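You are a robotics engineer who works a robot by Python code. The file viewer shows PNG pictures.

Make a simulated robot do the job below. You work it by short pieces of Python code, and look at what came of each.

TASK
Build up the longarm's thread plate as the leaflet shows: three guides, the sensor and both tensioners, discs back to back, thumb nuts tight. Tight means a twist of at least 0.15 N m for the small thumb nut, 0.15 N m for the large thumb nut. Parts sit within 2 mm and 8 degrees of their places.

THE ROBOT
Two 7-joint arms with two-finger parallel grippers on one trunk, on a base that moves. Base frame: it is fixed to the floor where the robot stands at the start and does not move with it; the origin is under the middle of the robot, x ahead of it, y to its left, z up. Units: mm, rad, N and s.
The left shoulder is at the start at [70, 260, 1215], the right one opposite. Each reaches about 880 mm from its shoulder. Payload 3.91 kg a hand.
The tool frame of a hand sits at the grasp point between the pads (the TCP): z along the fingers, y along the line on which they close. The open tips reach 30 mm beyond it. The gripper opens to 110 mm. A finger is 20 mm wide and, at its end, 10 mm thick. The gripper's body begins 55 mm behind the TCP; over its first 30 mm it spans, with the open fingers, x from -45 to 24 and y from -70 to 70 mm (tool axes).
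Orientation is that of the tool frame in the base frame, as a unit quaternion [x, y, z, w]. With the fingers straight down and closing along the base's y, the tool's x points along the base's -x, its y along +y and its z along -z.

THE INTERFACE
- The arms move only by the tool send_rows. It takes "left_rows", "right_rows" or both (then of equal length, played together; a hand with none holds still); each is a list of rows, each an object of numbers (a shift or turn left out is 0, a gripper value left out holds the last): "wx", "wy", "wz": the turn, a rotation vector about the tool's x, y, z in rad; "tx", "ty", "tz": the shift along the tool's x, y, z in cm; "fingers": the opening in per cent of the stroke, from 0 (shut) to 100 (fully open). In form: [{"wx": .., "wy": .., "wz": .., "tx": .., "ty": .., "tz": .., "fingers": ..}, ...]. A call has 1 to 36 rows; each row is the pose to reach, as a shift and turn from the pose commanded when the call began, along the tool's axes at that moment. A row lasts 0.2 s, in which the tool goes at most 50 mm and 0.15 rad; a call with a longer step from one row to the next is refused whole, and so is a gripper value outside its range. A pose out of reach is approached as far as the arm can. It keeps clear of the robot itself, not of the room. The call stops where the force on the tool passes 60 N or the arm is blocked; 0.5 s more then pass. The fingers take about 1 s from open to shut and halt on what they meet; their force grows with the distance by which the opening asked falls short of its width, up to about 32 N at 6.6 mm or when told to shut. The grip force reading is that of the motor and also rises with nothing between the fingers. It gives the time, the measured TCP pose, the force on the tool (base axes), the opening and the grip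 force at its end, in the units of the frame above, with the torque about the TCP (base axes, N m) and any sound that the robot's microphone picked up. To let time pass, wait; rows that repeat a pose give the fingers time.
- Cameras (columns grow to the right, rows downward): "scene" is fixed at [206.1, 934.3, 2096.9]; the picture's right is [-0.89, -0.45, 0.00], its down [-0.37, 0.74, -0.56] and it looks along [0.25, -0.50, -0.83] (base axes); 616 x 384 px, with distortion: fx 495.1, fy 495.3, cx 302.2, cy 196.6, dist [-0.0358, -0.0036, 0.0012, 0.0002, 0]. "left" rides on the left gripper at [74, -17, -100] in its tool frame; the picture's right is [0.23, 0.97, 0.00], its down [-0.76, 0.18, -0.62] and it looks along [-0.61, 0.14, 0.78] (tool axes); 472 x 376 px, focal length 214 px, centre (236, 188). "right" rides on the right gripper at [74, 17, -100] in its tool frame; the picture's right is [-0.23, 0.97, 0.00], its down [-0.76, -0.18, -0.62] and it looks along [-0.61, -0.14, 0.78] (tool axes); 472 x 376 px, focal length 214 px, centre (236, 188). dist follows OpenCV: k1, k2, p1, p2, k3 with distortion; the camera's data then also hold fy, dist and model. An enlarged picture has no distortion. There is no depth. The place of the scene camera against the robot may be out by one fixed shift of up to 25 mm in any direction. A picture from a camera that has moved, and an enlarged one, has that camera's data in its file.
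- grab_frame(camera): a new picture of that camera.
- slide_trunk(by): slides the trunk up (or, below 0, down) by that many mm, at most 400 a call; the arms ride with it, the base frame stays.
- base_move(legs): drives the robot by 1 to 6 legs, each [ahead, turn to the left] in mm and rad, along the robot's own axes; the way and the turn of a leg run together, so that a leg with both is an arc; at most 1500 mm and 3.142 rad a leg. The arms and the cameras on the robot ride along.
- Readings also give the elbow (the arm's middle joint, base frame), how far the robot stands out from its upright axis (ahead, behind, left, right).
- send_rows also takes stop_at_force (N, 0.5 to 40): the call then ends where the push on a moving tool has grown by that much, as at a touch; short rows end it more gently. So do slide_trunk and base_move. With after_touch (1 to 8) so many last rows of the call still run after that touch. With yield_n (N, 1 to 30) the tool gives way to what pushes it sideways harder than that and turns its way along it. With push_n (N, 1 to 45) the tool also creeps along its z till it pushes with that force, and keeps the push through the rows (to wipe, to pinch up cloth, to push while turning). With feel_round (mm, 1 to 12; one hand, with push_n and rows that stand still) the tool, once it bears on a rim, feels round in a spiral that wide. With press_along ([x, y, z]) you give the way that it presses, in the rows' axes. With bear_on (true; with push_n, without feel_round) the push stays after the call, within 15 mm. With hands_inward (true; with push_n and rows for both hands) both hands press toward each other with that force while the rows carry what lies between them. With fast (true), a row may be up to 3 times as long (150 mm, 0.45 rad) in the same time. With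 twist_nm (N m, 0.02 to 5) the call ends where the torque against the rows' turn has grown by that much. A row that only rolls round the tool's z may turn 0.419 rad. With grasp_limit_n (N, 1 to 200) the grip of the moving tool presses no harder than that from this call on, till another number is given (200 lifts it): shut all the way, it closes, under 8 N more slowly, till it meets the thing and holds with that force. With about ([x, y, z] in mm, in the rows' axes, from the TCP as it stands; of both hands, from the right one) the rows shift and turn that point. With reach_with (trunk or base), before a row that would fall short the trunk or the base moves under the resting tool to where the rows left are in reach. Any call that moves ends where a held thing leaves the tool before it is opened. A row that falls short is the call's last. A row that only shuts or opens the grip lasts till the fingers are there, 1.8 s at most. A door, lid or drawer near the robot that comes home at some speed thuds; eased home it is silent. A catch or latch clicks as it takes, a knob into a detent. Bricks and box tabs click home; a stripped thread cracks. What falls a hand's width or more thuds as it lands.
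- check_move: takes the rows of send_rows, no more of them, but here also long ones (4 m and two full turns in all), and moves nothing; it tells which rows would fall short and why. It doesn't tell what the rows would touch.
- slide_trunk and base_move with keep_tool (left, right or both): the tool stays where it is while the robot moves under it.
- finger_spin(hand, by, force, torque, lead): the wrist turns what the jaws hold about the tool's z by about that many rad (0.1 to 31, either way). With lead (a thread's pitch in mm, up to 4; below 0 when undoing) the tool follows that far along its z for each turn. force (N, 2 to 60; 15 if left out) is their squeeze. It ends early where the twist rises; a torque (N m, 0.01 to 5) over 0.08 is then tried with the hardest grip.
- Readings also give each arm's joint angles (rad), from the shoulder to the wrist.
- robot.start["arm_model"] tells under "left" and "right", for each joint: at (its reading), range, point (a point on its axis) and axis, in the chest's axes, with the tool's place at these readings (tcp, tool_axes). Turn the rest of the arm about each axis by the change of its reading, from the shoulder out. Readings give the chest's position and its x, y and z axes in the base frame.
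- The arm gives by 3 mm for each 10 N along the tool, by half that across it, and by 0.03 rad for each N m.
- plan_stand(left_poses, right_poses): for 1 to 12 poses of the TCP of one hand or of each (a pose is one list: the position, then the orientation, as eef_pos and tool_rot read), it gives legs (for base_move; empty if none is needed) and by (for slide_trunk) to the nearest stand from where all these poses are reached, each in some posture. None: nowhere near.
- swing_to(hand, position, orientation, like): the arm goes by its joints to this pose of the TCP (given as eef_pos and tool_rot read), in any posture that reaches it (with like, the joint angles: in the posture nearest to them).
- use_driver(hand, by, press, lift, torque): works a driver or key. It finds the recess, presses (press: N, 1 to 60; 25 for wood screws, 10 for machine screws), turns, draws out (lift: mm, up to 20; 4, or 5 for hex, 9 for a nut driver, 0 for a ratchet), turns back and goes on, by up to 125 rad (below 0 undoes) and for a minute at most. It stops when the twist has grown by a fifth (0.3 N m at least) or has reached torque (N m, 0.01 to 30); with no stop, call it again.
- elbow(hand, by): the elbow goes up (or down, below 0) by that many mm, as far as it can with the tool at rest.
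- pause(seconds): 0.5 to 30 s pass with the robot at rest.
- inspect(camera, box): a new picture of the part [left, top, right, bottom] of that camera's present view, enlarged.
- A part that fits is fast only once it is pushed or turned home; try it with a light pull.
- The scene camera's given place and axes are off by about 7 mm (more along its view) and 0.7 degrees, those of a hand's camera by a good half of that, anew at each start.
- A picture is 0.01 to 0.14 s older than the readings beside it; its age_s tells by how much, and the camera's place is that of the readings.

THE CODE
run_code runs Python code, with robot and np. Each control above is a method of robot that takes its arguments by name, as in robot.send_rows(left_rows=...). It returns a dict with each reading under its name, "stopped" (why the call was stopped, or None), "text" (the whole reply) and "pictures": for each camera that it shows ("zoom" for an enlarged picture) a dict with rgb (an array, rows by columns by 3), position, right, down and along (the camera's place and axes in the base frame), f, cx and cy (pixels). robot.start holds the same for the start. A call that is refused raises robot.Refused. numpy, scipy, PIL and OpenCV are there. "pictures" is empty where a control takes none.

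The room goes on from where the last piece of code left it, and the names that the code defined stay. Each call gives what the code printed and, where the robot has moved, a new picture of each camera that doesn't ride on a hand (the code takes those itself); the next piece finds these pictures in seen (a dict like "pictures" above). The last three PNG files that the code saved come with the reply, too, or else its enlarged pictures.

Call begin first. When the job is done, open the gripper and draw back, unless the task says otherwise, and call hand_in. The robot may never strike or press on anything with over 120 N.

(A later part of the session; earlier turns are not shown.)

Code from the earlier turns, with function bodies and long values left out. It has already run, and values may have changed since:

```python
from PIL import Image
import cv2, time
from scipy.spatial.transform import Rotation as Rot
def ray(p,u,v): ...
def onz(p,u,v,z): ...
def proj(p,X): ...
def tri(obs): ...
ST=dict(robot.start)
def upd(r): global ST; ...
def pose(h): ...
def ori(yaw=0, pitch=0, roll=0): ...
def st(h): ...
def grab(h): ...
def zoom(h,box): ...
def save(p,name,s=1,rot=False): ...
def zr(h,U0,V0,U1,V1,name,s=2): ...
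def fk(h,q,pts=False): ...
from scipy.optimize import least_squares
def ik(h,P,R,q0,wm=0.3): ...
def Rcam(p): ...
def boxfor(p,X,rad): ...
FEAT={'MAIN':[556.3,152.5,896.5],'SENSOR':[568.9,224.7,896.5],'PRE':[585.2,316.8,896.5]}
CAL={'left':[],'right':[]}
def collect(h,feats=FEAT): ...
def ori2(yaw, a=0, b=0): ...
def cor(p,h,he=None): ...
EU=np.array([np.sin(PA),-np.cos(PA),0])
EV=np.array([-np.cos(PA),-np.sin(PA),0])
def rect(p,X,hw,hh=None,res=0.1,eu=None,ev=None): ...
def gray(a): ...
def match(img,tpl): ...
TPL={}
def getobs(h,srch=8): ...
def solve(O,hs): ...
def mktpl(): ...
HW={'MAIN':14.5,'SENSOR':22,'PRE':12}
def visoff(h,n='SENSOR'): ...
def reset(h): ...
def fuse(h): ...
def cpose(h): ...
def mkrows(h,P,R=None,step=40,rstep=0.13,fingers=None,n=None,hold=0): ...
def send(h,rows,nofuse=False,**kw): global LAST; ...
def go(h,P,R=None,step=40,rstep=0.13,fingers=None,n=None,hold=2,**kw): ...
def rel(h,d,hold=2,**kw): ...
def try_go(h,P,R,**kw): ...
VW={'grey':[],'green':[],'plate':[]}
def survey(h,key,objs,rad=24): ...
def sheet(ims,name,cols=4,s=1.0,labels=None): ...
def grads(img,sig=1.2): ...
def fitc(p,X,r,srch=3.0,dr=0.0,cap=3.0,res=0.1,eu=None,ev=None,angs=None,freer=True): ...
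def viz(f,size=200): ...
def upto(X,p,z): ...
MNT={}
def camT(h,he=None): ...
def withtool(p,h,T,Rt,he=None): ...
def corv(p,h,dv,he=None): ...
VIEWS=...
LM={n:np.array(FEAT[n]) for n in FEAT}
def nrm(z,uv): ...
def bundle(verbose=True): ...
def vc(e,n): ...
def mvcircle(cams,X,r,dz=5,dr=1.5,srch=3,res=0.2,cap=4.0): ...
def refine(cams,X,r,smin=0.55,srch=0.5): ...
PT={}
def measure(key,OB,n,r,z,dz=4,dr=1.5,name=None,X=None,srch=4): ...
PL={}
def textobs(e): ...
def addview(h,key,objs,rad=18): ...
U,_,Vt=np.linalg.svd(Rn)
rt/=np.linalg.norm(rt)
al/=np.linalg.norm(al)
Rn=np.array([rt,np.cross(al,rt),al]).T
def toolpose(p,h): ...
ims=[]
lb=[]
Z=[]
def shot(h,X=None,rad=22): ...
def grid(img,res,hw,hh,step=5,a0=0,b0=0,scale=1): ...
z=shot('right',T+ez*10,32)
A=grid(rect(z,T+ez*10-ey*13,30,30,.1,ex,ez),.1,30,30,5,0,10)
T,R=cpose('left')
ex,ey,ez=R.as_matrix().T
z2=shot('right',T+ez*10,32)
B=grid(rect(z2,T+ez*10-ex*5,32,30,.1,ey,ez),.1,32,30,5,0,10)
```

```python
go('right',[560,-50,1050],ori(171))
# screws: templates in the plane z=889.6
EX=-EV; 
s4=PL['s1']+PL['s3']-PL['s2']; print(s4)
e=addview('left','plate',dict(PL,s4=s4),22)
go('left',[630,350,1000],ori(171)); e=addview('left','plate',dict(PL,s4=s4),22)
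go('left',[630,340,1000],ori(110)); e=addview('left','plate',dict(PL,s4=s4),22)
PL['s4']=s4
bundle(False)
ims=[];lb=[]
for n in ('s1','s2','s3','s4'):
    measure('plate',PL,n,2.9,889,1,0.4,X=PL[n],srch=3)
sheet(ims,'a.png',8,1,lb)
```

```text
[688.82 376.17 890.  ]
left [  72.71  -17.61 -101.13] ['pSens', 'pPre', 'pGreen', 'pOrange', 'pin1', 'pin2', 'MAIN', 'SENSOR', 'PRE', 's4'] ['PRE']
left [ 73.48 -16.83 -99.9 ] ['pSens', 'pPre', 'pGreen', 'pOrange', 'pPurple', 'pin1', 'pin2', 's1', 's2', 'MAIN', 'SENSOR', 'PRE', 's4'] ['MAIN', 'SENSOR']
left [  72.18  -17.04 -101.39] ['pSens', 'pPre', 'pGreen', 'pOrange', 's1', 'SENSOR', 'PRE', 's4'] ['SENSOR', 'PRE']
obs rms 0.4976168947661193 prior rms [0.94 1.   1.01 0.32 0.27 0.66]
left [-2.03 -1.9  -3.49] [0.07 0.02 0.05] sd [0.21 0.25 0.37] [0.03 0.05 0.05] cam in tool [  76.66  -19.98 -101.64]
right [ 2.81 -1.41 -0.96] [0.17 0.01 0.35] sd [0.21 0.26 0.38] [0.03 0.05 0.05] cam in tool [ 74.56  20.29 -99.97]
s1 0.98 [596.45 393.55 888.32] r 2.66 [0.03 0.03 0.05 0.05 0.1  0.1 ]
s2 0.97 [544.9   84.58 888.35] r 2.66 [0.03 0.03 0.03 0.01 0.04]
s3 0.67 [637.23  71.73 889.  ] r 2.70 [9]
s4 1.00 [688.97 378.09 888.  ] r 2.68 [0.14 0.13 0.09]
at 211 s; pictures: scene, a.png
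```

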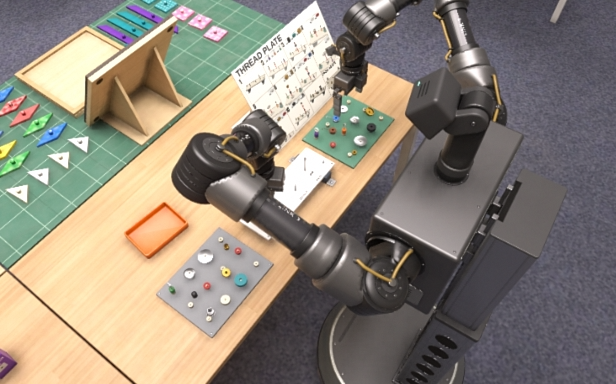

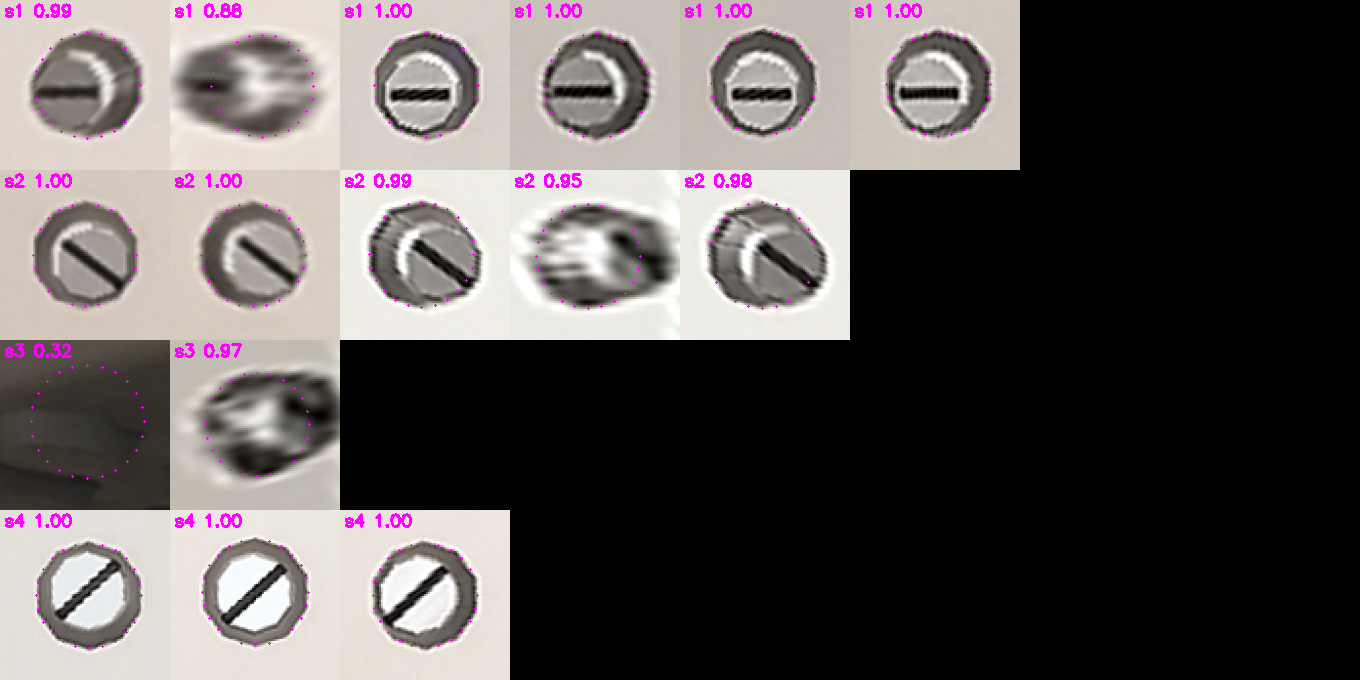

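```python
for n in ('s1','s2','s4'):
    X,r=PT[n]; LM[n]=X.copy()
    for e in VW['plate']:
        if n in e['z']:
            c=vc(e,n); f=fitc(c,X,2.67,srch=0.5); v=X-c['position']; el=-v[2]/np.linalg.norm(v)
            if f['s']>0.9 and el>0.55: e['obs'][n]=(e['z'][n],f['uv'],0.06)
for e in VW['plate'][-3:]:
    for n in ('pPre','pMain'):
        if n in e['z']:
            c=vc(e,n); f=fitc(c,LM[n],2.0,srch=0.6)
            if f['s']>0.9: e['obs'][n]=(e['z'][n],f['uv'],0.06)
for e in VIEWS:
    for n in ('pSens','pGreen','pOrange','pPurple'):
        if n in e['obs']: e['obs'][n]=e['obs'][n][:2]+(0.2,)
bundle(True)
LM['s3']=LM['s2']+LM['s4']-LM['s1']
CR={'s1':2.67,'s2':2.67,'s3':2.67,'s4':2.67,'pMain':2.0,'pPre':2.0}
for n in LM:
    if n.startswith('peg'): CR[n]=6.45
for n in ('felt1','felt2','felt3','teal','dial','blue','spacer','cap'): CR[n]=PT[n][1]
HELD={'left':None,'right':None}
def hidden(h,T,Rt,X,m=3):
    Rc,tc=camT(h); x=Rt.T@(np.array(X)-T); w=ST[h+'_grip_width']/2
    s=np.linspace(0.05,0.98,120)[:,None]; P=tc+(x-tc)*s; a,b,c=P.T
    if ((abs(a)<11+m)&(abs(b)>w-m)&(abs(b)<w+16+m)&(c<30+m)&(c>-60)).any(): return True
    if ((a<26+m)&(a>-48)&(abs(b)<75)&(c<-52+m)).any(): return True
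    if HELD[h] and ((np.hypot(a,b)<w+m)&(c>10)&(c<42)).any(): return True
    return False
def loc(h,nmax=5,dbg=False,skip=(),quiet=False):
    p=grab(h); p['eef']=np.array(ST[h+'_eef_pos'],float); T,Rt=toolpose(p,h); c=corv(p,h,np.zeros(6))
    cand=[]
    for n in list(FEAT)+list(CR):
        if n in skip: continue
        X=LM[n]; b,uv,d=boxfor(c,X,10); v=X-c['position']; D=np.linalg.norm(v)
        mg=(18 if n in FEAT else CR[n]+3)*214/max(d,1)
        if d<30 or D>330 or -v[2]/D<0.5 or not(mg<uv[0]<472-mg and mg<uv[1]<230): continue
        if hidden(h,T,Rt,X,12 if n in FEAT else CR[n]+1): continue
        cand.append((np.linalg.norm(X-(T+Rt[:,2]*30)),n))
    ob=[];dims=[]
    for _,n in sorted(cand):
        if len(ob)>=nmax: break
        X=LM[n]; z=zoom(h,boxfor(c,X,24 if n in FEAT else CR[n]+6)[0]); z['eef']=p['eef']; cz=corv(z,h,np.zeros(6))
        if n in FEAT:
            dx,dy,mx=match(gray(rect(cz,X,HW[n]+3,7.5)),TPL[n])
            if mx>0.88: ob.append((n,z,proj(cz,X+EU*dx*.1+EV*dy*.1)))
        else:
            f=fitc(cz,X,CR[n],srch=2.5); dims.append(viz(f))
            if f['s']>0.85 and abs(f['r']-CR[n])<0.15+0.01*CR[n]: ob.append((n,z,f['uv']))
    def fun(x):
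        dv=x*np.r_[[1]*3,[.001]*3]; out=[]
        for n,z,uv in ob:
            o,d=ray(corv(z,h,dv),*uv); v=LM[n]-o; out.append((v-d*(v@d))/0.09)
        return np.concatenate(out+[dv[:3]/0.5,dv[3:]/0.0007])
    s=least_squares(fun,np.zeros(6),loss='soft_l1',f_scale=1.5); dv=s.x*np.r_[[1]*3,[.001]*3]
    rs=np.linalg.norm(s.fun[:-6].reshape(-1,3),axis=1)*.09
    if dbg or len(ob)<2 or (len(rs) and rs.max()>0.4): print('  loc',h,[(o[0],round(float(r_),2)) for o,r_ in zip(ob,rs)],'dv',s.x)
    L=dict(h=h,T=T+dv[:3],R=Rot.from_rotvec(dv[3:]).as_matrix()@Rt,full=p,n=len(ob)); L['cam']=withtool(p,h,L['T'],L['R'])
    return L
def lz(L,X,rad=15):
    z=zoom(L['h'],boxfor(L['cam'],X,rad)[0]); return withtool(z,L['h'],L['T'],L['R'])
YP=180-9.47
P0=np.array([650,320,1000.]); go('left',P0,ori(YP),fingers=20)
for z in (1000,980,970,965,960,958,956,970,960):
    P=np.array([650,320,z]); rel('left',P-P0); P0=P; L=loc('left',dbg=True); print(z,'true-target',L['T']-P,'tilt',L['R'][:2,2]*1000)
Image.new('RGB',(8,8)).save('a.png')
```

```text
obs rms 0.34290090918358174 prior rms [0.94 1.   0.99 0.37 0.26 0.66]
left [-2.06 -2.04 -3.56] [0.04 0.02 0.08] sd [0.2  0.25 0.37] [0.03 0.05 0.05] cam in tool [  76.79  -20.05 -101.61]
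right [ 2.87 -1.44 -0.94] [ 0.16 -0.01  0.36] sd [0.21 0.26 0.38] [0.03 0.05 0.05] cam in tool [ 74.56  20.36 -99.94]
MAIN [557.34 152.56 888.71] [0.14 0.16 0.35]
SENSOR [569.79 227.11 888.71] [0.11 0.11 0.34]
PRE [585.74 322.53 888.68] [0.14 0.17 0.34]
pegA [718.41 451.98 868.43] [0.25 0.45 0.51]
pegB [592.41 473.08 868.45] [0.35 0.39 0.5 ]
pegC [665.89 525.5  868.32] [0.23 0.29 0.5 ]
pegD [686.97 651.56 868.28] [0.25 0.29 0.49]
pegE [623.93 662.13 868.25] [0.29 0.3  0.5 ]
pegF [631.5  -72.36 868.35] [0.28 0.26 0.5 ]
pegG [ 621.   -135.25  868.34] [0.28 0.24 0.49]
pegH [ 610.49 -198.18  868.21] [0.31 0.32 0.5 ]
pegI [ 547.6  -187.6   868.32] [0.29 0.32 0.56]
pegJ [516.24  11.64 868.27] [0.3  0.4  0.51]
pMain [606.36 144.03 951.27] [0.15 0.18 0.34]
pPre [619.09 316.87 922.44] [0.15 0.17 0.33]
pSens [599.34 222.15 916.42] [0.14 0.14 0.37]
pGreen [661.72 365.23 898.32] [0.24 0.27 0.4 ]
pOrange [650.19 260.08 897.85] [0.17 0.17 0.39]
pPurple [569.65  93.6  898.41] [0.26 0.36 0.55]
felt1 [655.34 462.51 871.9 ] [0.27 0.42 0.53]
felt2 [676.4  588.52 871.83] [0.22 0.24 0.48]
teal [602.85 536.03 878.36] [0.32 0.28 0.49]
cap [694.07 623.2  874.23] [0.23 0.25 0.48]
felt3 [579.12   1.08 871.8 ] [0.25 0.37 0.49]
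dial [ 615.84 -161.68  863.37] [0.29 0.27 0.5 ]
blue [ 617.01 -107.94  870.26] [0.27 0.24 0.49]
spacer [506.83  -4.45 866.32] [0.31 0.37 0.5 ]
s1 [596.52 393.52 888.33] [0.21 0.28 0.38]
s2 [544.96  84.72 888.66] [0.21 0.28 0.39]
s4 [689.03 378.05 888.16] [0.26 0.27 0.42]
  loc left [('pPre', 0.02), ('s4', 0.4), ('s1', 0.27), ('felt1', 0.25), ('pegA', 0.29)] dv [-0.19  0.52  0.34  2.1  -0.51  0.9 ]
1000 true-target [ 0.28 -0.01  0.58] tilt [-3.37  2.32]
  loc left [('pPre', 0.01), ('s4', 0.38), ('s1', 0.25), ('felt1', 0.24), ('pegA', 0.27)] dv [ 0.52  0.19  1.05  1.78 -0.72  0.56]
980 true-target [-0.86 -0.56 -0.35] tilt [-2.08  3.45]
  loc left [('pPre', 0.02), ('s4', 0.35), ('s1', 0.31), ('felt1', 0.24), ('pegA', 0.37)] dv [ 0.16 -0.02  0.26  3.19 -0.72  1.4 ]
970 true-target [-0.18  0.25  0.41] tilt [-3.31  2.17]
  loc left [('pPre', 0.01), ('s4', 0.37), ('s1', 0.28), ('felt1', 0.25), ('pegA', 0.32)] dv [-0.6   0.94  0.73  3.25 -0.62  0.81]
965 true-target [ 0.44 -0.05 -0.06] tilt [-3.68  1.98]
  loc left [('pPre', 0.03), ('s4', 0.34), ('s1', 0.32), ('felt1', 0.21), ('pegA', 0.35)] dv [-0.17  0.41 -0.03  2.89 -0.63  1.83]
960 true-target [-0.38  0.08  0.5 ] tilt [-2.71  2.51]
  loc left [('pPre', 0.02), ('s4', 0.36), ('s1', 0.36), ('felt1', 0.22), ('pegA', 0.34)] dv [-0.32 -0.25  0.58  1.33 -0.81  0.68]
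958 true-target [0.02 0.22 1.04] tilt [-4.7   2.33]
  loc left [('pPre', 0.01), ('s4', 0.27), ('s1', 0.34), ('felt1', 0.22), ('pegA', 0.42)] dv [ 0.7   0.19  0.58  4.15 -0.96  1.02]
956 true-target [ 0.01 -0.09  0.62] tilt [-4.05  3.68]
  loc left [('pPre', 0.0), ('s4', 0.44), ('s1', 0.24), ('felt1', 0.25), ('pegA', 0.25)] dv [-0.63 -0.25  0.79  1.47 -0.47  0.77]
970 true-target [-0.54  1.06  1.04] tilt [-0.96  1.82]
  loc left [('pPre', 0.02), ('s4', 0.34), ('s1', 0.31), ('felt1', 0.23), ('pegA', 0.36)] dv [ 0.41 -0.48  0.74  2.05 -0.89  0.83]
960 true-target [-0.29  0.1   0.65] tilt [-3.29  2.5 ]
at 220 s; pictures: scene, a.png
```

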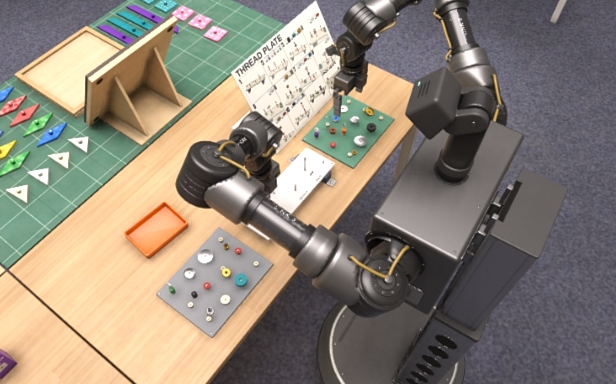

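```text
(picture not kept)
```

```python
def grp(X): return 'grey' if X[1]>415 else ('green' if X[1]<55 else 'plate')
_loc=loc
def loc(h,nmax=5,dbg=False,skip=(),g=None):
    T,R=cpose(h); g=g or grp(T+R.apply([0,0,30]))
    return _loc(h,nmax,dbg,tuple(skip)+tuple(n for n in LM if grp(LM[n])!=g))
go('left',[650,310,926],ori(YP),fingers=20); L=loc('left',dbg=True); print(L['T'])
r=rel('left',[0,0,-11],hold=0,n=14,stop_at_force=3); print(r['text'][:600])
L=loc('left',dbg=True); print(L['T'])
r=upd(robot.pause(seconds=1)); st('left'); L=loc('left',dbg=True); print(L['T'])
rel('left',[0,0,10]); st('left'); L=loc('left',dbg=True); print(L['T'])
Image.new('RGB',(8,8)).save('a.png')
```

```text
loc left [('s4', 0.02)] dv [-0.95  0.12  0.23  0.04  0.03  0.09]
[649.84 309.71 926.77]
STOPPED: stopped in row 14 (left hand): the force on the tool changed by as much as was asked; the commanded pose now lies on the row's line, as far along as the tool got
t: 224.8
left_eef_pos: [650.4, 310.8, 917.7]
left_tool_rot: [0.996, -0.084, 0.002, 0.0]
left_wrist_force: [-0.2, 0.4, -1.1]
left_wrist_torque: [0.01, 0.0, 0.03]
left_grip_width: 21.9
left_finger_force: 0.2
left_joint angles: [1.826, 0.084, -2.114, 1.768, -1.014, 0.148, 0.035]
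left_elbow: [627.9, 511.5, 1303.5]
right_eef_pos: [560.1, -49.4, 1048.9]
right_tool_rot: [0.997, -0.079, 0.0, -0.002]
right_wrist_force: [0.6, -0.9, -0.8]
right_wrist_torque: [0.01, 0.01, 0.04]
right_grip_width: 109.8
right_finger_force: 0.1
right_joint angles: [2.19, 0.761, -2.124, 2.183, -1.234, 0.3, -0.18]
right_elbow:
  loc left [('s4', 0.01)] dv [ 0.06 -0.46 -0.21 -0.05  0.01 -0.04]
[649.61 309.71 917.96]
left pos [650.4 310.8 917.7] zaxis [0.004, -0.002, -1.0] yaw 170.4 F [-0.4, -0.4, 1.6] T [0.0, 0.03, 0.03] w 21.9 gf 0.3 t 225.8
  loc left [('s4', 0.01)] dv [ 0.07 -0.47 -0.21 -0.05  0.01 -0.04]
[649.63 309.73 917.95]
left pos [650.9 310.  926.9] zaxis [0.004, -0.002, -1.0] yaw 170.4 F [0.6, 0.8, -0.6] T [0.0, -0.02, 0.0] w 21.9 gf 0.0 t 226.5
  loc left [('s4', 0.02)] dv [-0.92 -0.01  0.16  0.02  0.03  0.08]
[649.26 309.85 927.69]
at 227 s; pictures: scene, a.png
```

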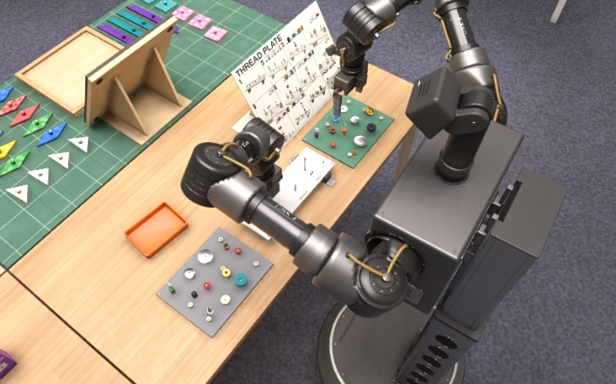

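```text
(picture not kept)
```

```python
TIP=29.5
rel('left',[0,0,70])
PA2=np.radians(-9.47); AU=np.array([np.sin(PA2),-np.cos(PA2),0]); AV=np.array([-np.cos(PA2),-np.sin(PA2),0]); EZ=np.array([0,0,1.])
ims=[];lb=[]
for key,n,zt in (('grey','green',912),('green','purple',899),('green','orange',903)):
    X=PT[n][0]; k=0
    for i,e in enumerate(VW[key]):
        if n in e['z']:
            ims.append(grid(rect(vc(e,n),[X[0],X[1],zt],11,11,.1,AU,AV),.1,11,11)); lb.append('   %d'%i); k+=1
    for j in range(7-k): ims.append(np.zeros((221,221,3),np.uint8)); lb.append('')
sheet(ims,'a.png',7,1,lb)
ims=[]
for key,n,i in (('grey','green',6),('green','purple',4),('green','orange',4),('green','orange',5)):
    X=PT[n][0]; ims.append(grid(rect(vc(VW[key][i],n),[X[0],X[1],890],14,26,.08,AV,-EZ),.08,14,26,5,0,0))
sheet(ims,'b.png',4)
```

```text
at 228 s; pictures: scene, a.png, b.png
```

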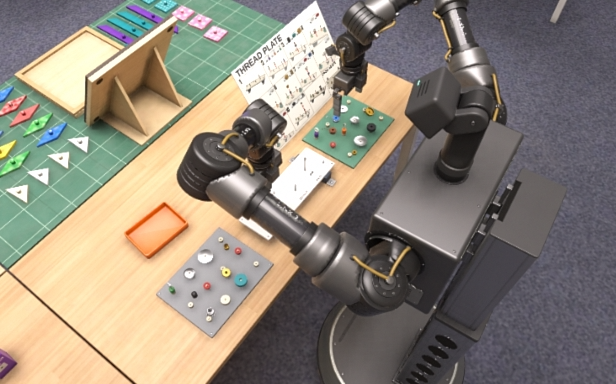

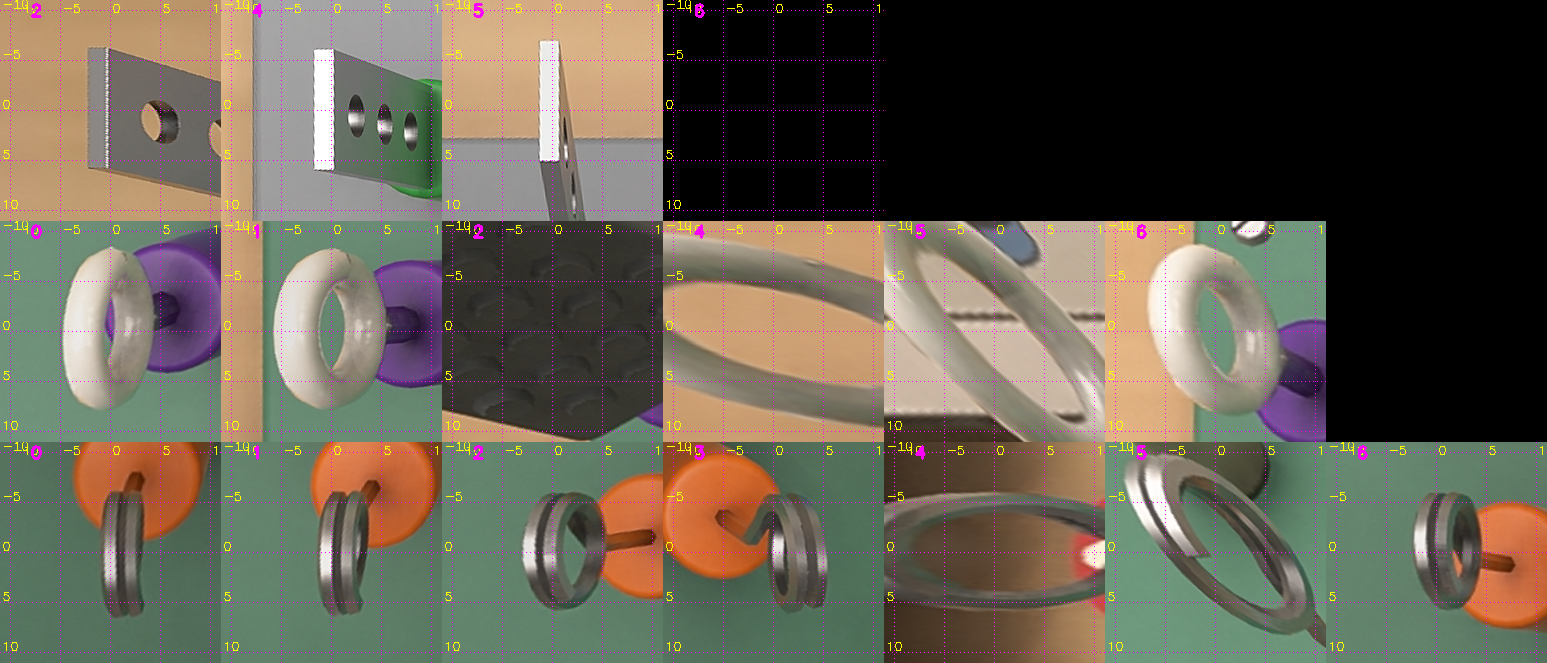

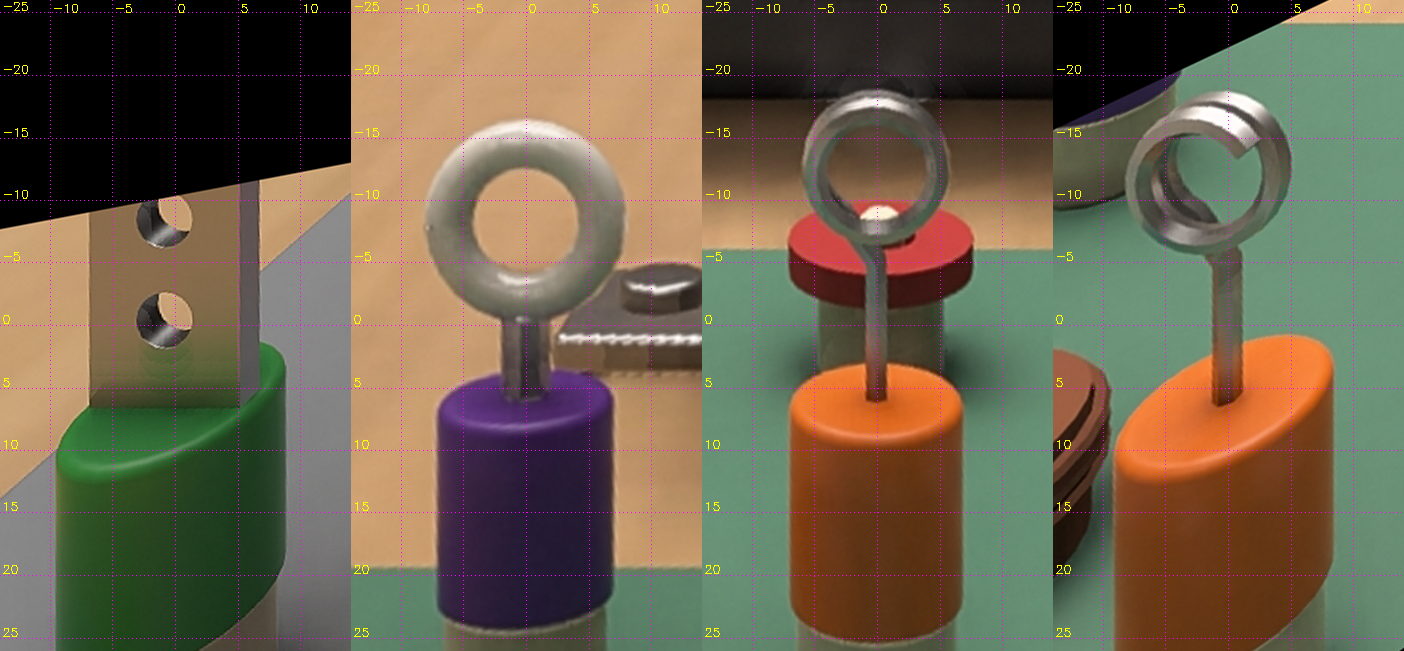

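```python
def pct(w): return float(np.clip(w/1.1,0,100))
def fing(h,w,**kw): return send(h,[dict(fingers=pct(w))],nofuse=True,**kw)
def travel(h,P,R,zsafe=1020,fingers=None):
    p,R0=cpose(h); P=np.array(P,float)
    if p[2]<zsafe-1: go(h,[p[0],p[1],zsafe],R0,step=25,hold=0)
    Q=np.array([P[0],P[1],max(zsafe,P[2])])
    t=robot.check_move(**{h+'_rows':mkrows(h,Q,R)})['text']
    if 'every row is in reach' not in t: raise RuntimeError(t)
    go(h,Q,R,fingers=fingers,hold=1)
    if P[2]<Q[2]-0.5: go(h,P,R,step=20,hold=2)
def servo(h,X,off,tol=0.35,ztol=0.6,it=4,gain=0.9,g=None,skip=(),pr=True):
    # bring the tool point off to the world point X
    for i in range(it+1):
        L=loc(h,g=g,skip=skip); e=np.array(X)-(L['T']+L['R']@np.array(off))
        if pr: print('  servo err',e,'n',L['n'])
        if (np.hypot(*e[:2])<tol and abs(e[2])<ztol) or i==it: break
        rel(h,e*gain)
    return L,e
def toolcam(h,z):
    Rc,tc=camT(h); q=dict(z); q['position']=tc; q['right'],q['down'],q['along']=Rc.T; return q
TU=np.array([0,1.,0]); TV=np.array([-1.,0,0])
def handzoom(h,x,rad):
    p0=toolcam(h,dict(f=214.4,cx=236.,cy=188.)); return toolcam(h,zoom(h,boxfor(p0,np.array(x,float),rad)[0]))
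def inhand(h,r,x,srch=2.5,dr=0.2,rad=None):
    z=handzoom(h,x,rad or r+5); f=fitc(z,np.array(x,float),r,srch=srch,dr=dr,eu=TU,ev=TV); tc=camT(h)[1]
    f['Xs']=tc+(f['X']-tc)*r/f['r']; f['z']=z
    print('  in hand r=%.2f: at'%r,f['X'],'fit r %.2f'%f['r'],'score %.2f'%f['s'],'by size',f['Xs'])
    return f
def approach(h,X,yaw,tipz,wopen,clear,zsafe=1020,skip=()):
    # X: part centre, clear: height that the tips hover at first
    R=ori(yaw); travel(h,[X[0],X[1],clear+TIP],R,zsafe,fingers=pct(wopen))
    L,e=servo(h,[X[0],X[1],clear],[0,0,TIP],tol=0.6,ztol=2,it=2,skip=skip)
    r=rel(h,[e[0],e[1],tipz-clear+e[2]],step=5,stop_at_force=5)
    if r['stopped']: st(h); return None
    L,e=servo(h,[X[0],X[1],tipz],[0,0,TIP],tol=0.6,ztol=0.5,it=2,skip=skip); st(h)
    return L
X=PT['green'][0].copy(); X[2]=884.2
L=approach('left',X,YP,871.5,28,895)
x=L['R'].T@(X-L['T']); print('expected in tool',x)
f=inhand('left',6.87,x,rad=16); sheet([f['z'],viz(f,376)],'a.png',2,1.5); save(L['full'],'b.png',1.5)
```

```text
loc left [('pegA', 0.02)] dv [-0.76  0.05  0.33 -0.11  0.08 -0.2 ]
  servo err [ 0.68  1.21 -0.53] n 1
  loc left [('pegA', 0.01)] dv [ 0.21 -0.25  0.16 -0.08 -0.01  0.09]
  servo err [-0.1  -1.6  -0.29] n 1
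  loc left [('pegA', 0.0)] dv [ 0.05 -0.05  0.03 -0.02 -0.    0.02]
  servo err [-0.1  -0.41  0.12] n 1
  loc left [('pegA', 0.02)] dv [-0.79  0.18  0.2  -0.06  0.05 -0.22]
  servo err [ 0.92  0.58 -0.98] n 1
  loc left [('pegA', 0.01)] dv [ 0.22 -0.3   0.25 -0.11  0.    0.09]
  servo err [-0.49 -0.23  0.37] n 1
left pos [750.6 641.2 900.7] zaxis [-0.002, 0.0, -1.0] yaw 170.8 F [-0.8, 0.2, 0.2] T [-0.02, -0.03, 0.0] w 27.9 gf 0.0 t 236.2
expected in tool [-0.46  0.3  16.43]
  in hand r=6.87: at [ 0.1   0.28 16.43] fit r 6.87 score 0.71 by size [ 0.13  0.27 16.4 ]
at 236 s; pictures: scene, a.png, b.png
```

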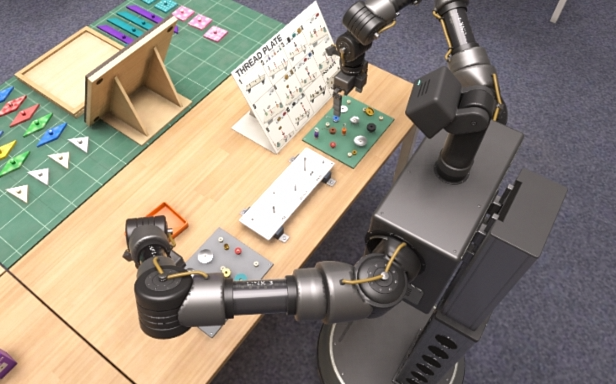

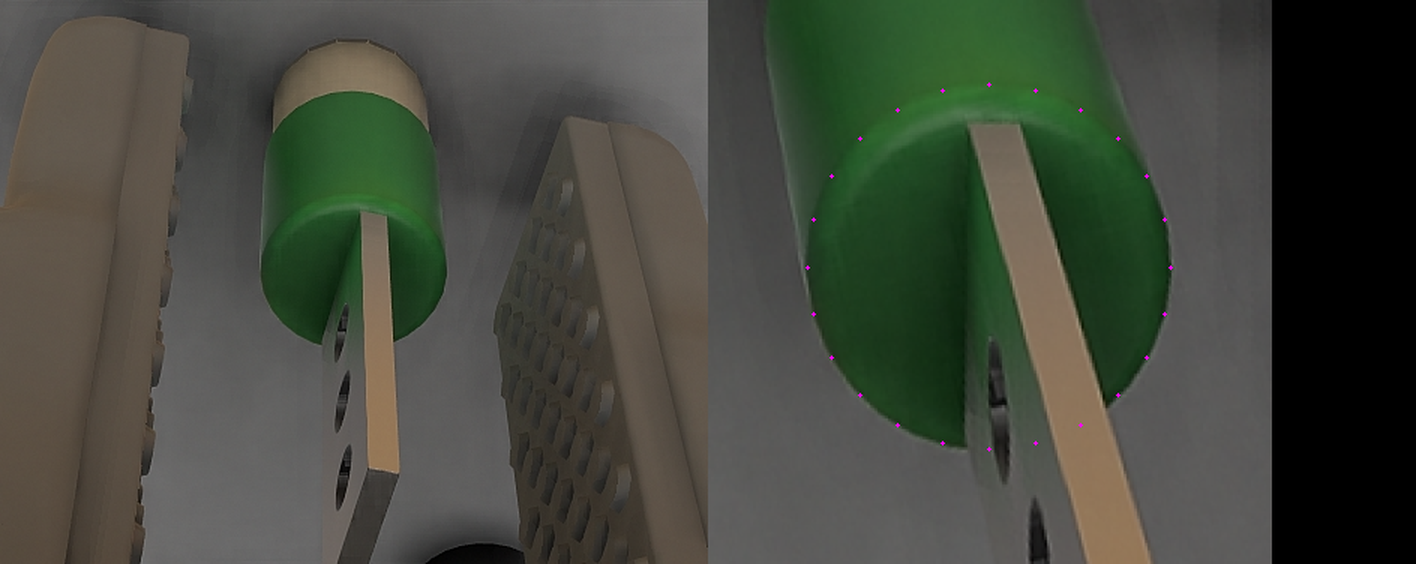

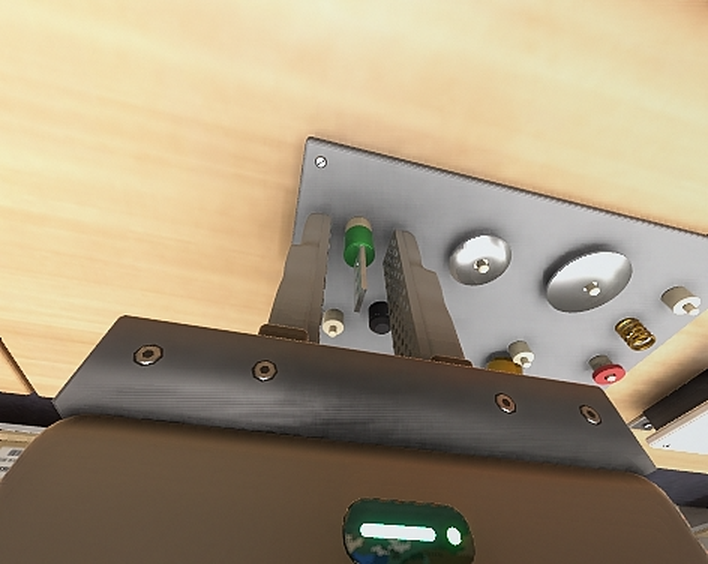

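```python
def hidden(h,T,Rt,X,m=3):
    Rc,tc=camT(h); x=Rt.T@(np.array(X)-T); w=ST[h+'_grip_width']/2
    s=np.linspace(0.05,0.98,120); P=tc+(x-tc)*s[:,None]; a,b,c=P.T; m_=m*s*0.8
    if ((abs(a)<10+m_)&(abs(b)>w-m_)&(abs(b)<w+np.where(c>0,11,15)+m_)&(c<30)&(c>-60)).any(): return True
    q=Rc.T@(x-tc); u=236+214.4*q[0]/q[2]; v=188+214.4*q[1]/q[2]
    edge=210+(u-80)*45/315 if h=='left' else 258-(u-65)*50/330
    if v>edge-m*0.7*214/q[2]: return True
    if HELD[h] and ((np.hypot(a,b)<w+m_)&(c>HELD[h][0])&(c<HELD[h][1])).any(): return True
    return False
def grasp(h,force):
    r=send(h,[dict(fingers=0.)],nofuse=True,grasp_limit_n=force); r=upd(robot.pause(seconds=0.6)); st(h)
x0=f['X'].copy()
grasp('left',25); f1=inhand('left',6.87,x0,rad=16)
r=rel('left',[0,0,14],step=3,stop_at_force=8); st('left')
rel('left',[0,0,30],step=15); st('left'); HELD['left']=(-15,33)
f2=inhand('left',6.87,x0,rad=16); sheet([f1['z'],f2['z'],viz(f2,376)],'a.png',3,1.2)
```

```text
left pos [751.5 641.7 900.5] zaxis [-0.002, 0.0, -1.0] yaw 170.8 F [0.2, -0.5, 0.4] T [0.01, -0.01, 0.0] w 13.0 gf 21.6 t 238.0
  in hand r=6.87: at [-0.85  0.3  16.43] fit r 6.57 score 0.58 by size [-4.44  1.24 21.9 ]
left pos [751.2 641.1 914.2] zaxis [-0.002, 0.0, -1.0] yaw 170.8 F [-0.4, 0.1, -0.4] T [-0.02, -0.02, 0.0] w 13.0 gf 20.6 t 239.7
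left pos [752.2 639.9 943.9] zaxis [-0.002, 0.0, -1.0] yaw 170.9 F [-1.0, -0.4, -0.9] T [0.02, 0.03, 0.0] w 13.0 gf 21.5 t 240.8
  in hand r=6.87: at [-0.91  0.31 16.43] fit r 6.60 score 0.57 by size [-4.06  1.13 21.21]
at 241 s; pictures: scene, a.png
```

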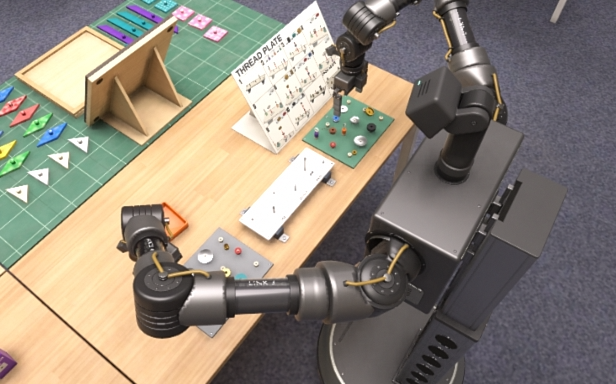

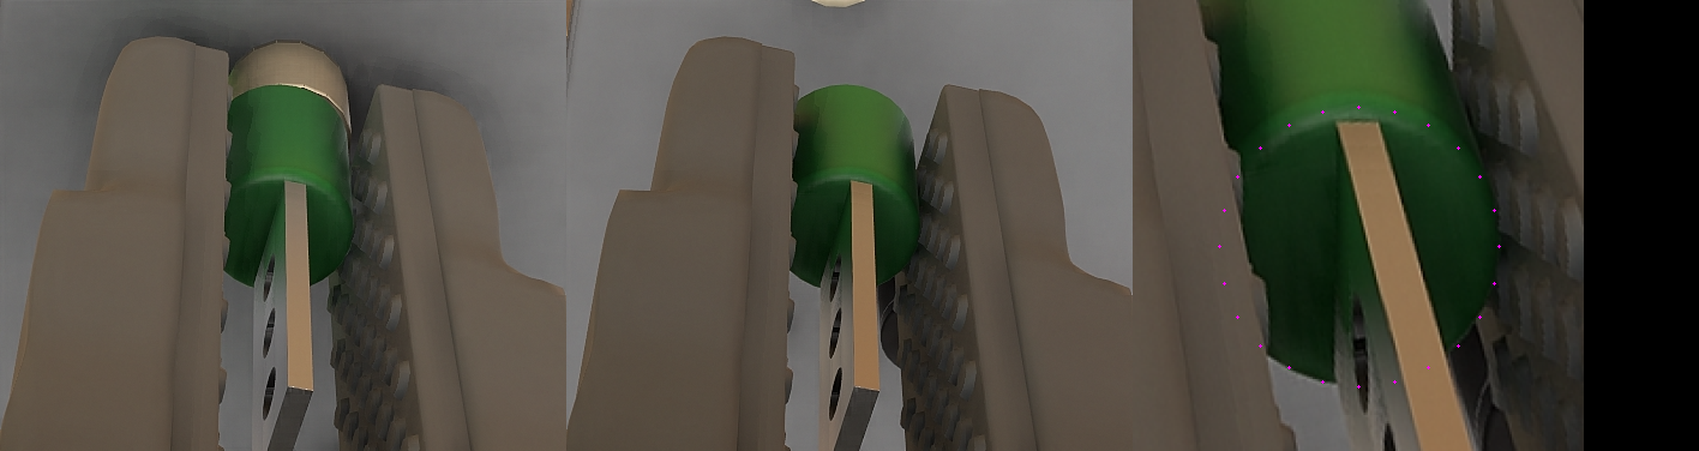

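```python
def circ(X,r,n=60,eu=np.array([1.,0,0]),ev=np.array([0,1.,0])):
    t=np.linspace(0,2*np.pi,n,endpoint=False); return np.array(X,float)+r*(np.cos(t)[:,None]*eu+np.sin(t)[:,None]*ev)
def over(p,sets,s=2,cols=((255,0,255),(0,255,255),(255,255,0),(255,0,0))):
    im=cv2.resize(np.asarray(p['rgb']).astype(np.uint8),None,fx=s,fy=s,interpolation=cv2.INTER_CUBIC)
    for k,P in enumerate(sets):
        for u,v in proj(p,np.atleast_2d(P))*s: cv2.circle(im,(int(round((u-.5)*16)),int(round((v-.5)*16))),16,cols[k%len(cols)],-1,cv2.LINE_AA,4)
    return im
near=np.radians(np.arange(-140,-39,5))
ims=[]
for z in (f['z'],f2['z']):
    g=fitc(z,np.array([0,0,32.4]),7.0,srch=2,eu=TU,ev=TV,angs=near,freer=False); print(g['X'],g['s'])
    x,y,_=g['X']; bl=[[x+a,y+b,c] for a in(-6,6) for b in(-1,1) for c in (16.4,-13.6)]
    ims.append(over(z,[circ([x,y,32.4],7),circ([x,y,16.9],7),bl],1.7))
sheet(ims,'a.png',2)
```

```text
[-0.43  0.38 32.4 ] 1.0
[-0.97  0.26 32.4 ] 1.0
at 241 s; pictures: a.png
```

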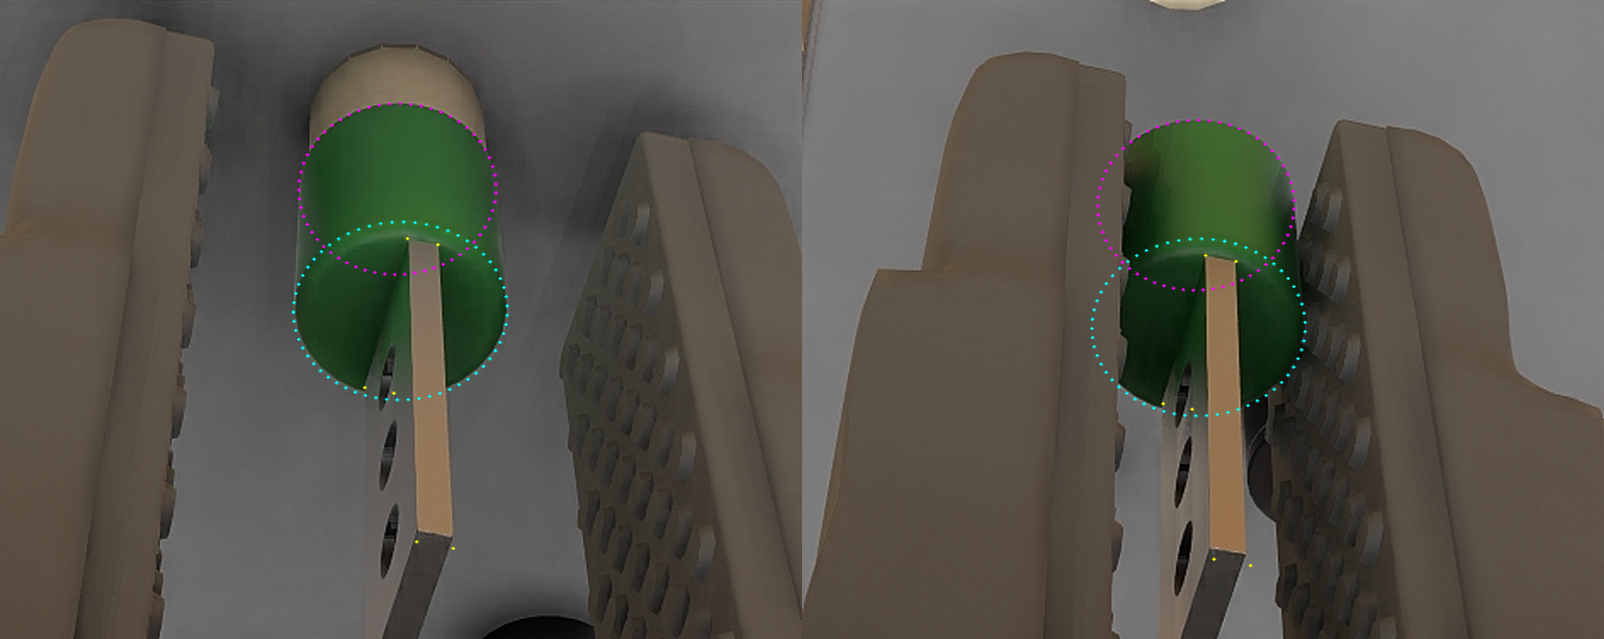

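```python
def hover(h,X,off,R,gap=2.0,zsafe=1020,tol=0.3,skip=(),first=12):
    X=np.array(X,float); travel(h,X+[0,0,first]-R.apply(off),R,zsafe)
    L,e=servo(h,X+[0,0,first],off,tol=1.0,ztol=2,it=1,skip=skip)
    rel(h,[e[0],e[1],e[2]+gap+3-first],step=4)
    L,e=servo(h,X+[0,0,gap+3],off,it=0,skip=skip)
    rel(h,[e[0]*.7,e[1]*.7,e[2]-3],step=2)
    return servo(h,X+[0,0,gap],off,tol=tol,ztol=1.0,it=4,gain=0.7,skip=skip)
def showpost(L,X,off,r,rp=2.0,name='a.png',extra=()):
    B=L['T']+L['R']@np.array(off); z=lz(L,(B+X)/2+[0,0,4],max(16,r+4))
    Image.fromarray(over(z,[circ(B,r),circ(X,rp,24),circ([X[0],X[1],888.5],3,24)]+list(extra))).save(name); return z
OFF=np.array([-0.97,0.26,32.4]); X=LM['pGreen']
L,e=hover('left',X,OFF,ori(YP)); showpost(L,X,OFF,7,1.55); st('left')
```

```text
servo err [ 0.03 -0.45 -1.4 ] n 3
  servo err [ 0.01 -1.44  0.61] n 2
  servo err [0.04 0.61 0.21] n 2
  servo err [-0.01  0.54  0.2 ] n 2
  servo err [-0.03  0.55  0.18] n 2
  servo err [ 0.22 -0.33  0.3 ] n 2
  servo err [ 0.08 -0.13 -0.42] n 2
left pos [662.9 365.2 933.4] zaxis [-0.004, 0.004, -1.0] yaw 170.2 F [0.4, -1.0, -0.6] T [-0.01, 0.04, 0.01] w 13.0 gf 21.0 t 250.7
at 251 s; pictures: scene, a.png
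```

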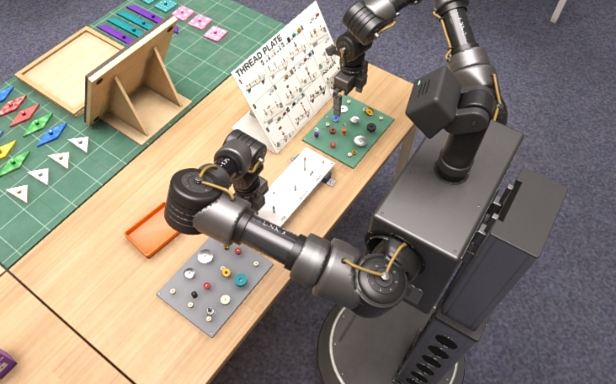

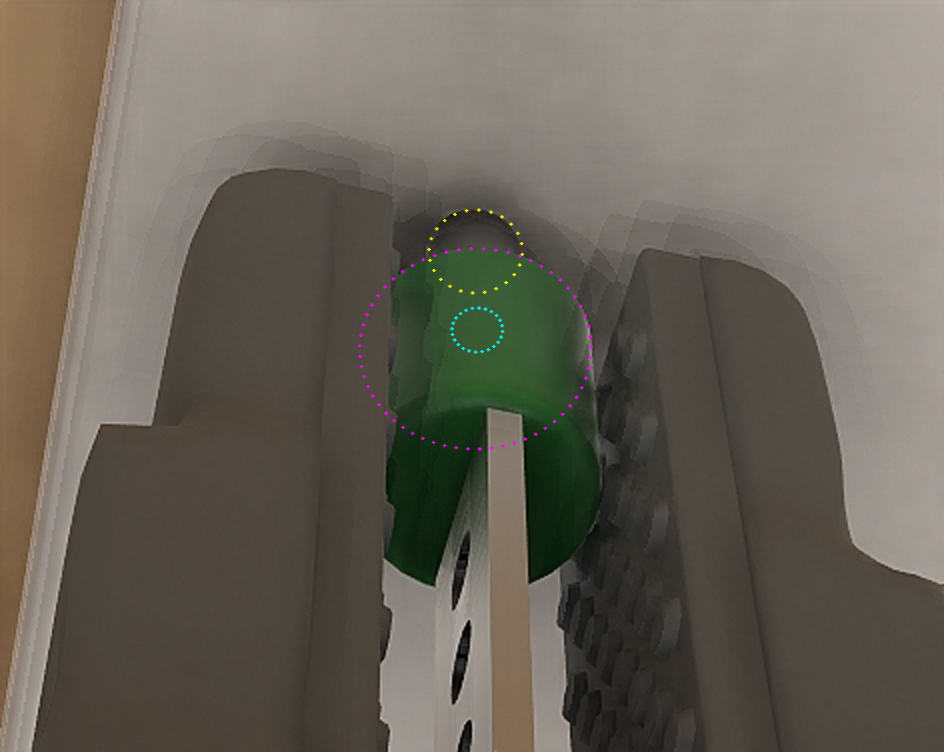

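```python
def where(h,off,X,skip=()):
    L=loc(h,skip=skip); B=L['T']+L['R']@np.array(off); print('  foot at z %.2f, off axis'%B[2],(B-X)[:2],'n',L['n']); return L,B
r=rel('left',[0,0,-14],n=14,hold=2,stop_at_force=6); st('left'); print([l for l in r['text'].split('\n') if 'sound' in l or 'click' in l])
L,B=where('left',OFF,X); showpost(L,X,OFF,7,1.55)
```

```text
left pos [663.8 365.2 920.4] zaxis [-0.004, 0.004, -1.0] yaw 170.4 F [-0.9, 0.1, 4.4] T [0.03, 0.07, 0.04] w 13.0 gf 21.3 t 254.1
[]
  loc left [('s4', 0.02)] dv [-0.57 -0.49  0.16 -0.02  0.02 -0.01]
  foot at z 888.17, off axis [-0.27  0.23] n 1
at 254 s; pictures: scene, a.png
```

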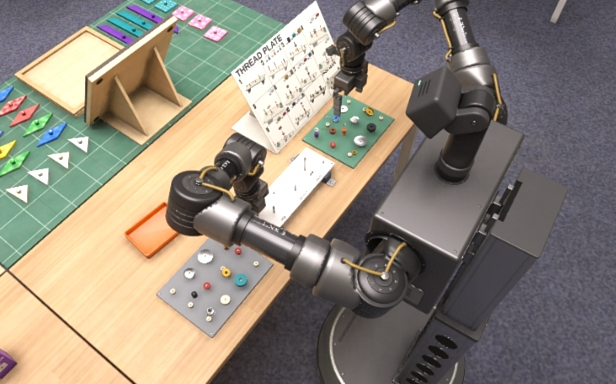

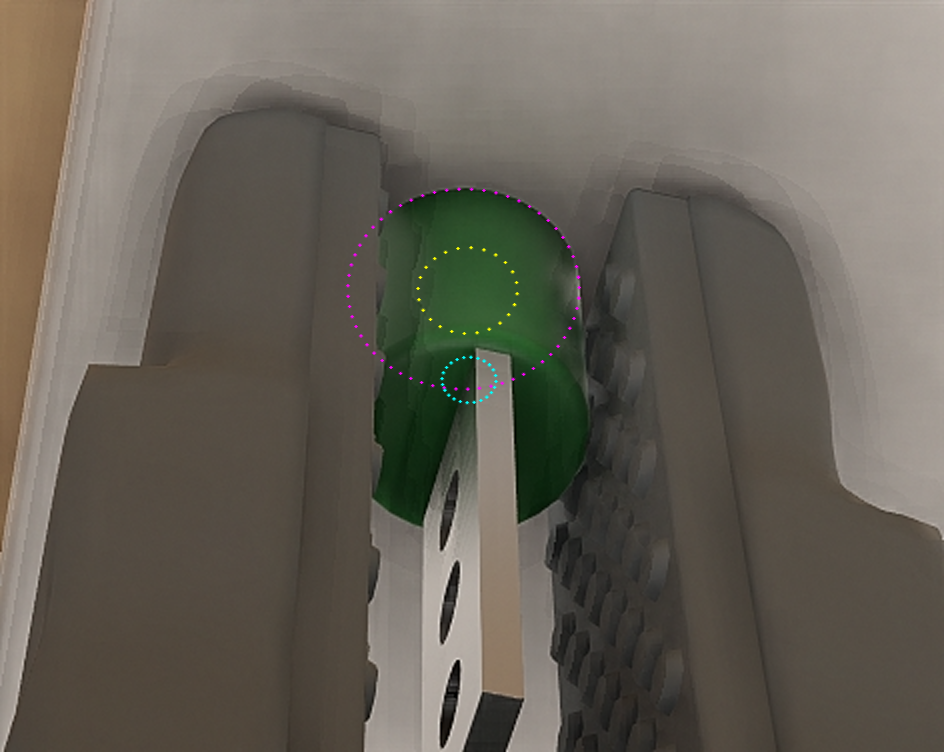

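```python
def snd(r):
    ks=[k for k in r if k not in robot.start]; 
    for k in ks:
        if 'joints allow' not in k: print('  >>',k,r[k])
r=rel('left',[0,0,-3.5],n=7,hold=3); st('left'); snd(r); L,B=where('left',OFF,X)
r=rel('left',[0,0,4.5],n=5,hold=3); st('left'); snd(r); L,B=where('left',OFF,X)
r=rel('left',[0,0,1.5],n=3,hold=3); st('left'); snd(r); L,B=where('left',OFF,X); showpost(L,X,OFF,7,1.55)
print(r['text'][-900:])
```

```text
left pos [663.7 365.2 920.3] zaxis [-0.002, 0.002, -1.0] yaw 170.4 F [-2.8, 0.7, 11.3] T [0.0, 0.08, 0.0] w 13.0 gf 21.0 t 256.2
  >> left_mean force [-2.24, 0.96, 12.42]
  >> right_mean force [0.07, -0.13, -0.34]
  loc left [('s4', 0.02)] dv [-0.57 -0.44  0.17 -0.02  0.02 -0.01]
  foot at z 888.09, off axis [-0.3   0.21] n 1
left pos [663.8 365.1 920.4] zaxis [-0.002, 0.004, -1.0] yaw 170.4 F [-2.9, 2.3, 2.3] T [0.11, 0.01, 0.01] w 13.0 gf 20.9 t 257.9
  >> left_mean force [-3.42, 1.62, 2.42]
  >> right_mean force [-0.15, -0.01, 0.3]
  loc left [('s4', 0.01)] dv [-0.33 -0.34  0.1  -0.02  0.01 -0.01]
  foot at z 888.11, off axis [-0.25  0.19] n 1
left pos [663.9 365.1 920.5] zaxis [0.0, 0.004, -1.0] yaw 170.5 F [-2.0, 1.3, -1.0] T [0.08, -0.05, 0.03] w 13.0 gf 20.8 t 259.2
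  >> left_mean force [-1.96, 0.72, -2.42]
  >> right_mean force [0.07, -0.03, -0.13]
  loc left [('s4', 0.01)] dv [-0.34 -0.34  0.11 -0.02  0.01 -0.01]
  foot at z 888.16, off axis [-0.14  0.17] n 1
mean force: [-1.96, 0.72, -2.42]
left_wrist_torque: [0.08, -0.05, 0.03]
left_grip_width: 13.0
left_finger_force: 20.8
left_joint angles: [1.777, 0.248, -2.035, 1.815, -1.129, 0.098, -0.08]
left_elbow: [634.0, 574.8, 1282.9]
right_eef_pos: [560.6, -49.9, 1050.0]
right_tool_rot: [0.997, -0.079, 0.0, -0.001]
right_wrist_force: [-0.5, 0.3, 0.4]
right_mean force: [0.07, -0.03, -0.13]
right_wrist_torque: [0.0, 0.03, 0.0]
right_grip_width: 109.8
right_finger_force: 0.0
right_joint angles: [2.189, 0.761, -2.126, 2.183, -1.234, 0.297, -0.18]
right_elbow: [417.3, -231.3, 1377.3]
left joints allow a turn about the tool's z of: [2.967, -3.142]
trunk travel left (down, up): [-731.0, 209.0]
robot x, y, heading: [160.4, 302.2, -0.118]
stands out: [594.0, 284.0, 395.0, 580.0]
chest position: [159.6, 303.0, 1221.8]
chest axes: [[0.9932, -0.1167, -0.0001], [0.1167, 0.9932, -0.0002], [0.0001, 0.0002, 1.0]]
at 259 s; pictures: scene, a.png
```

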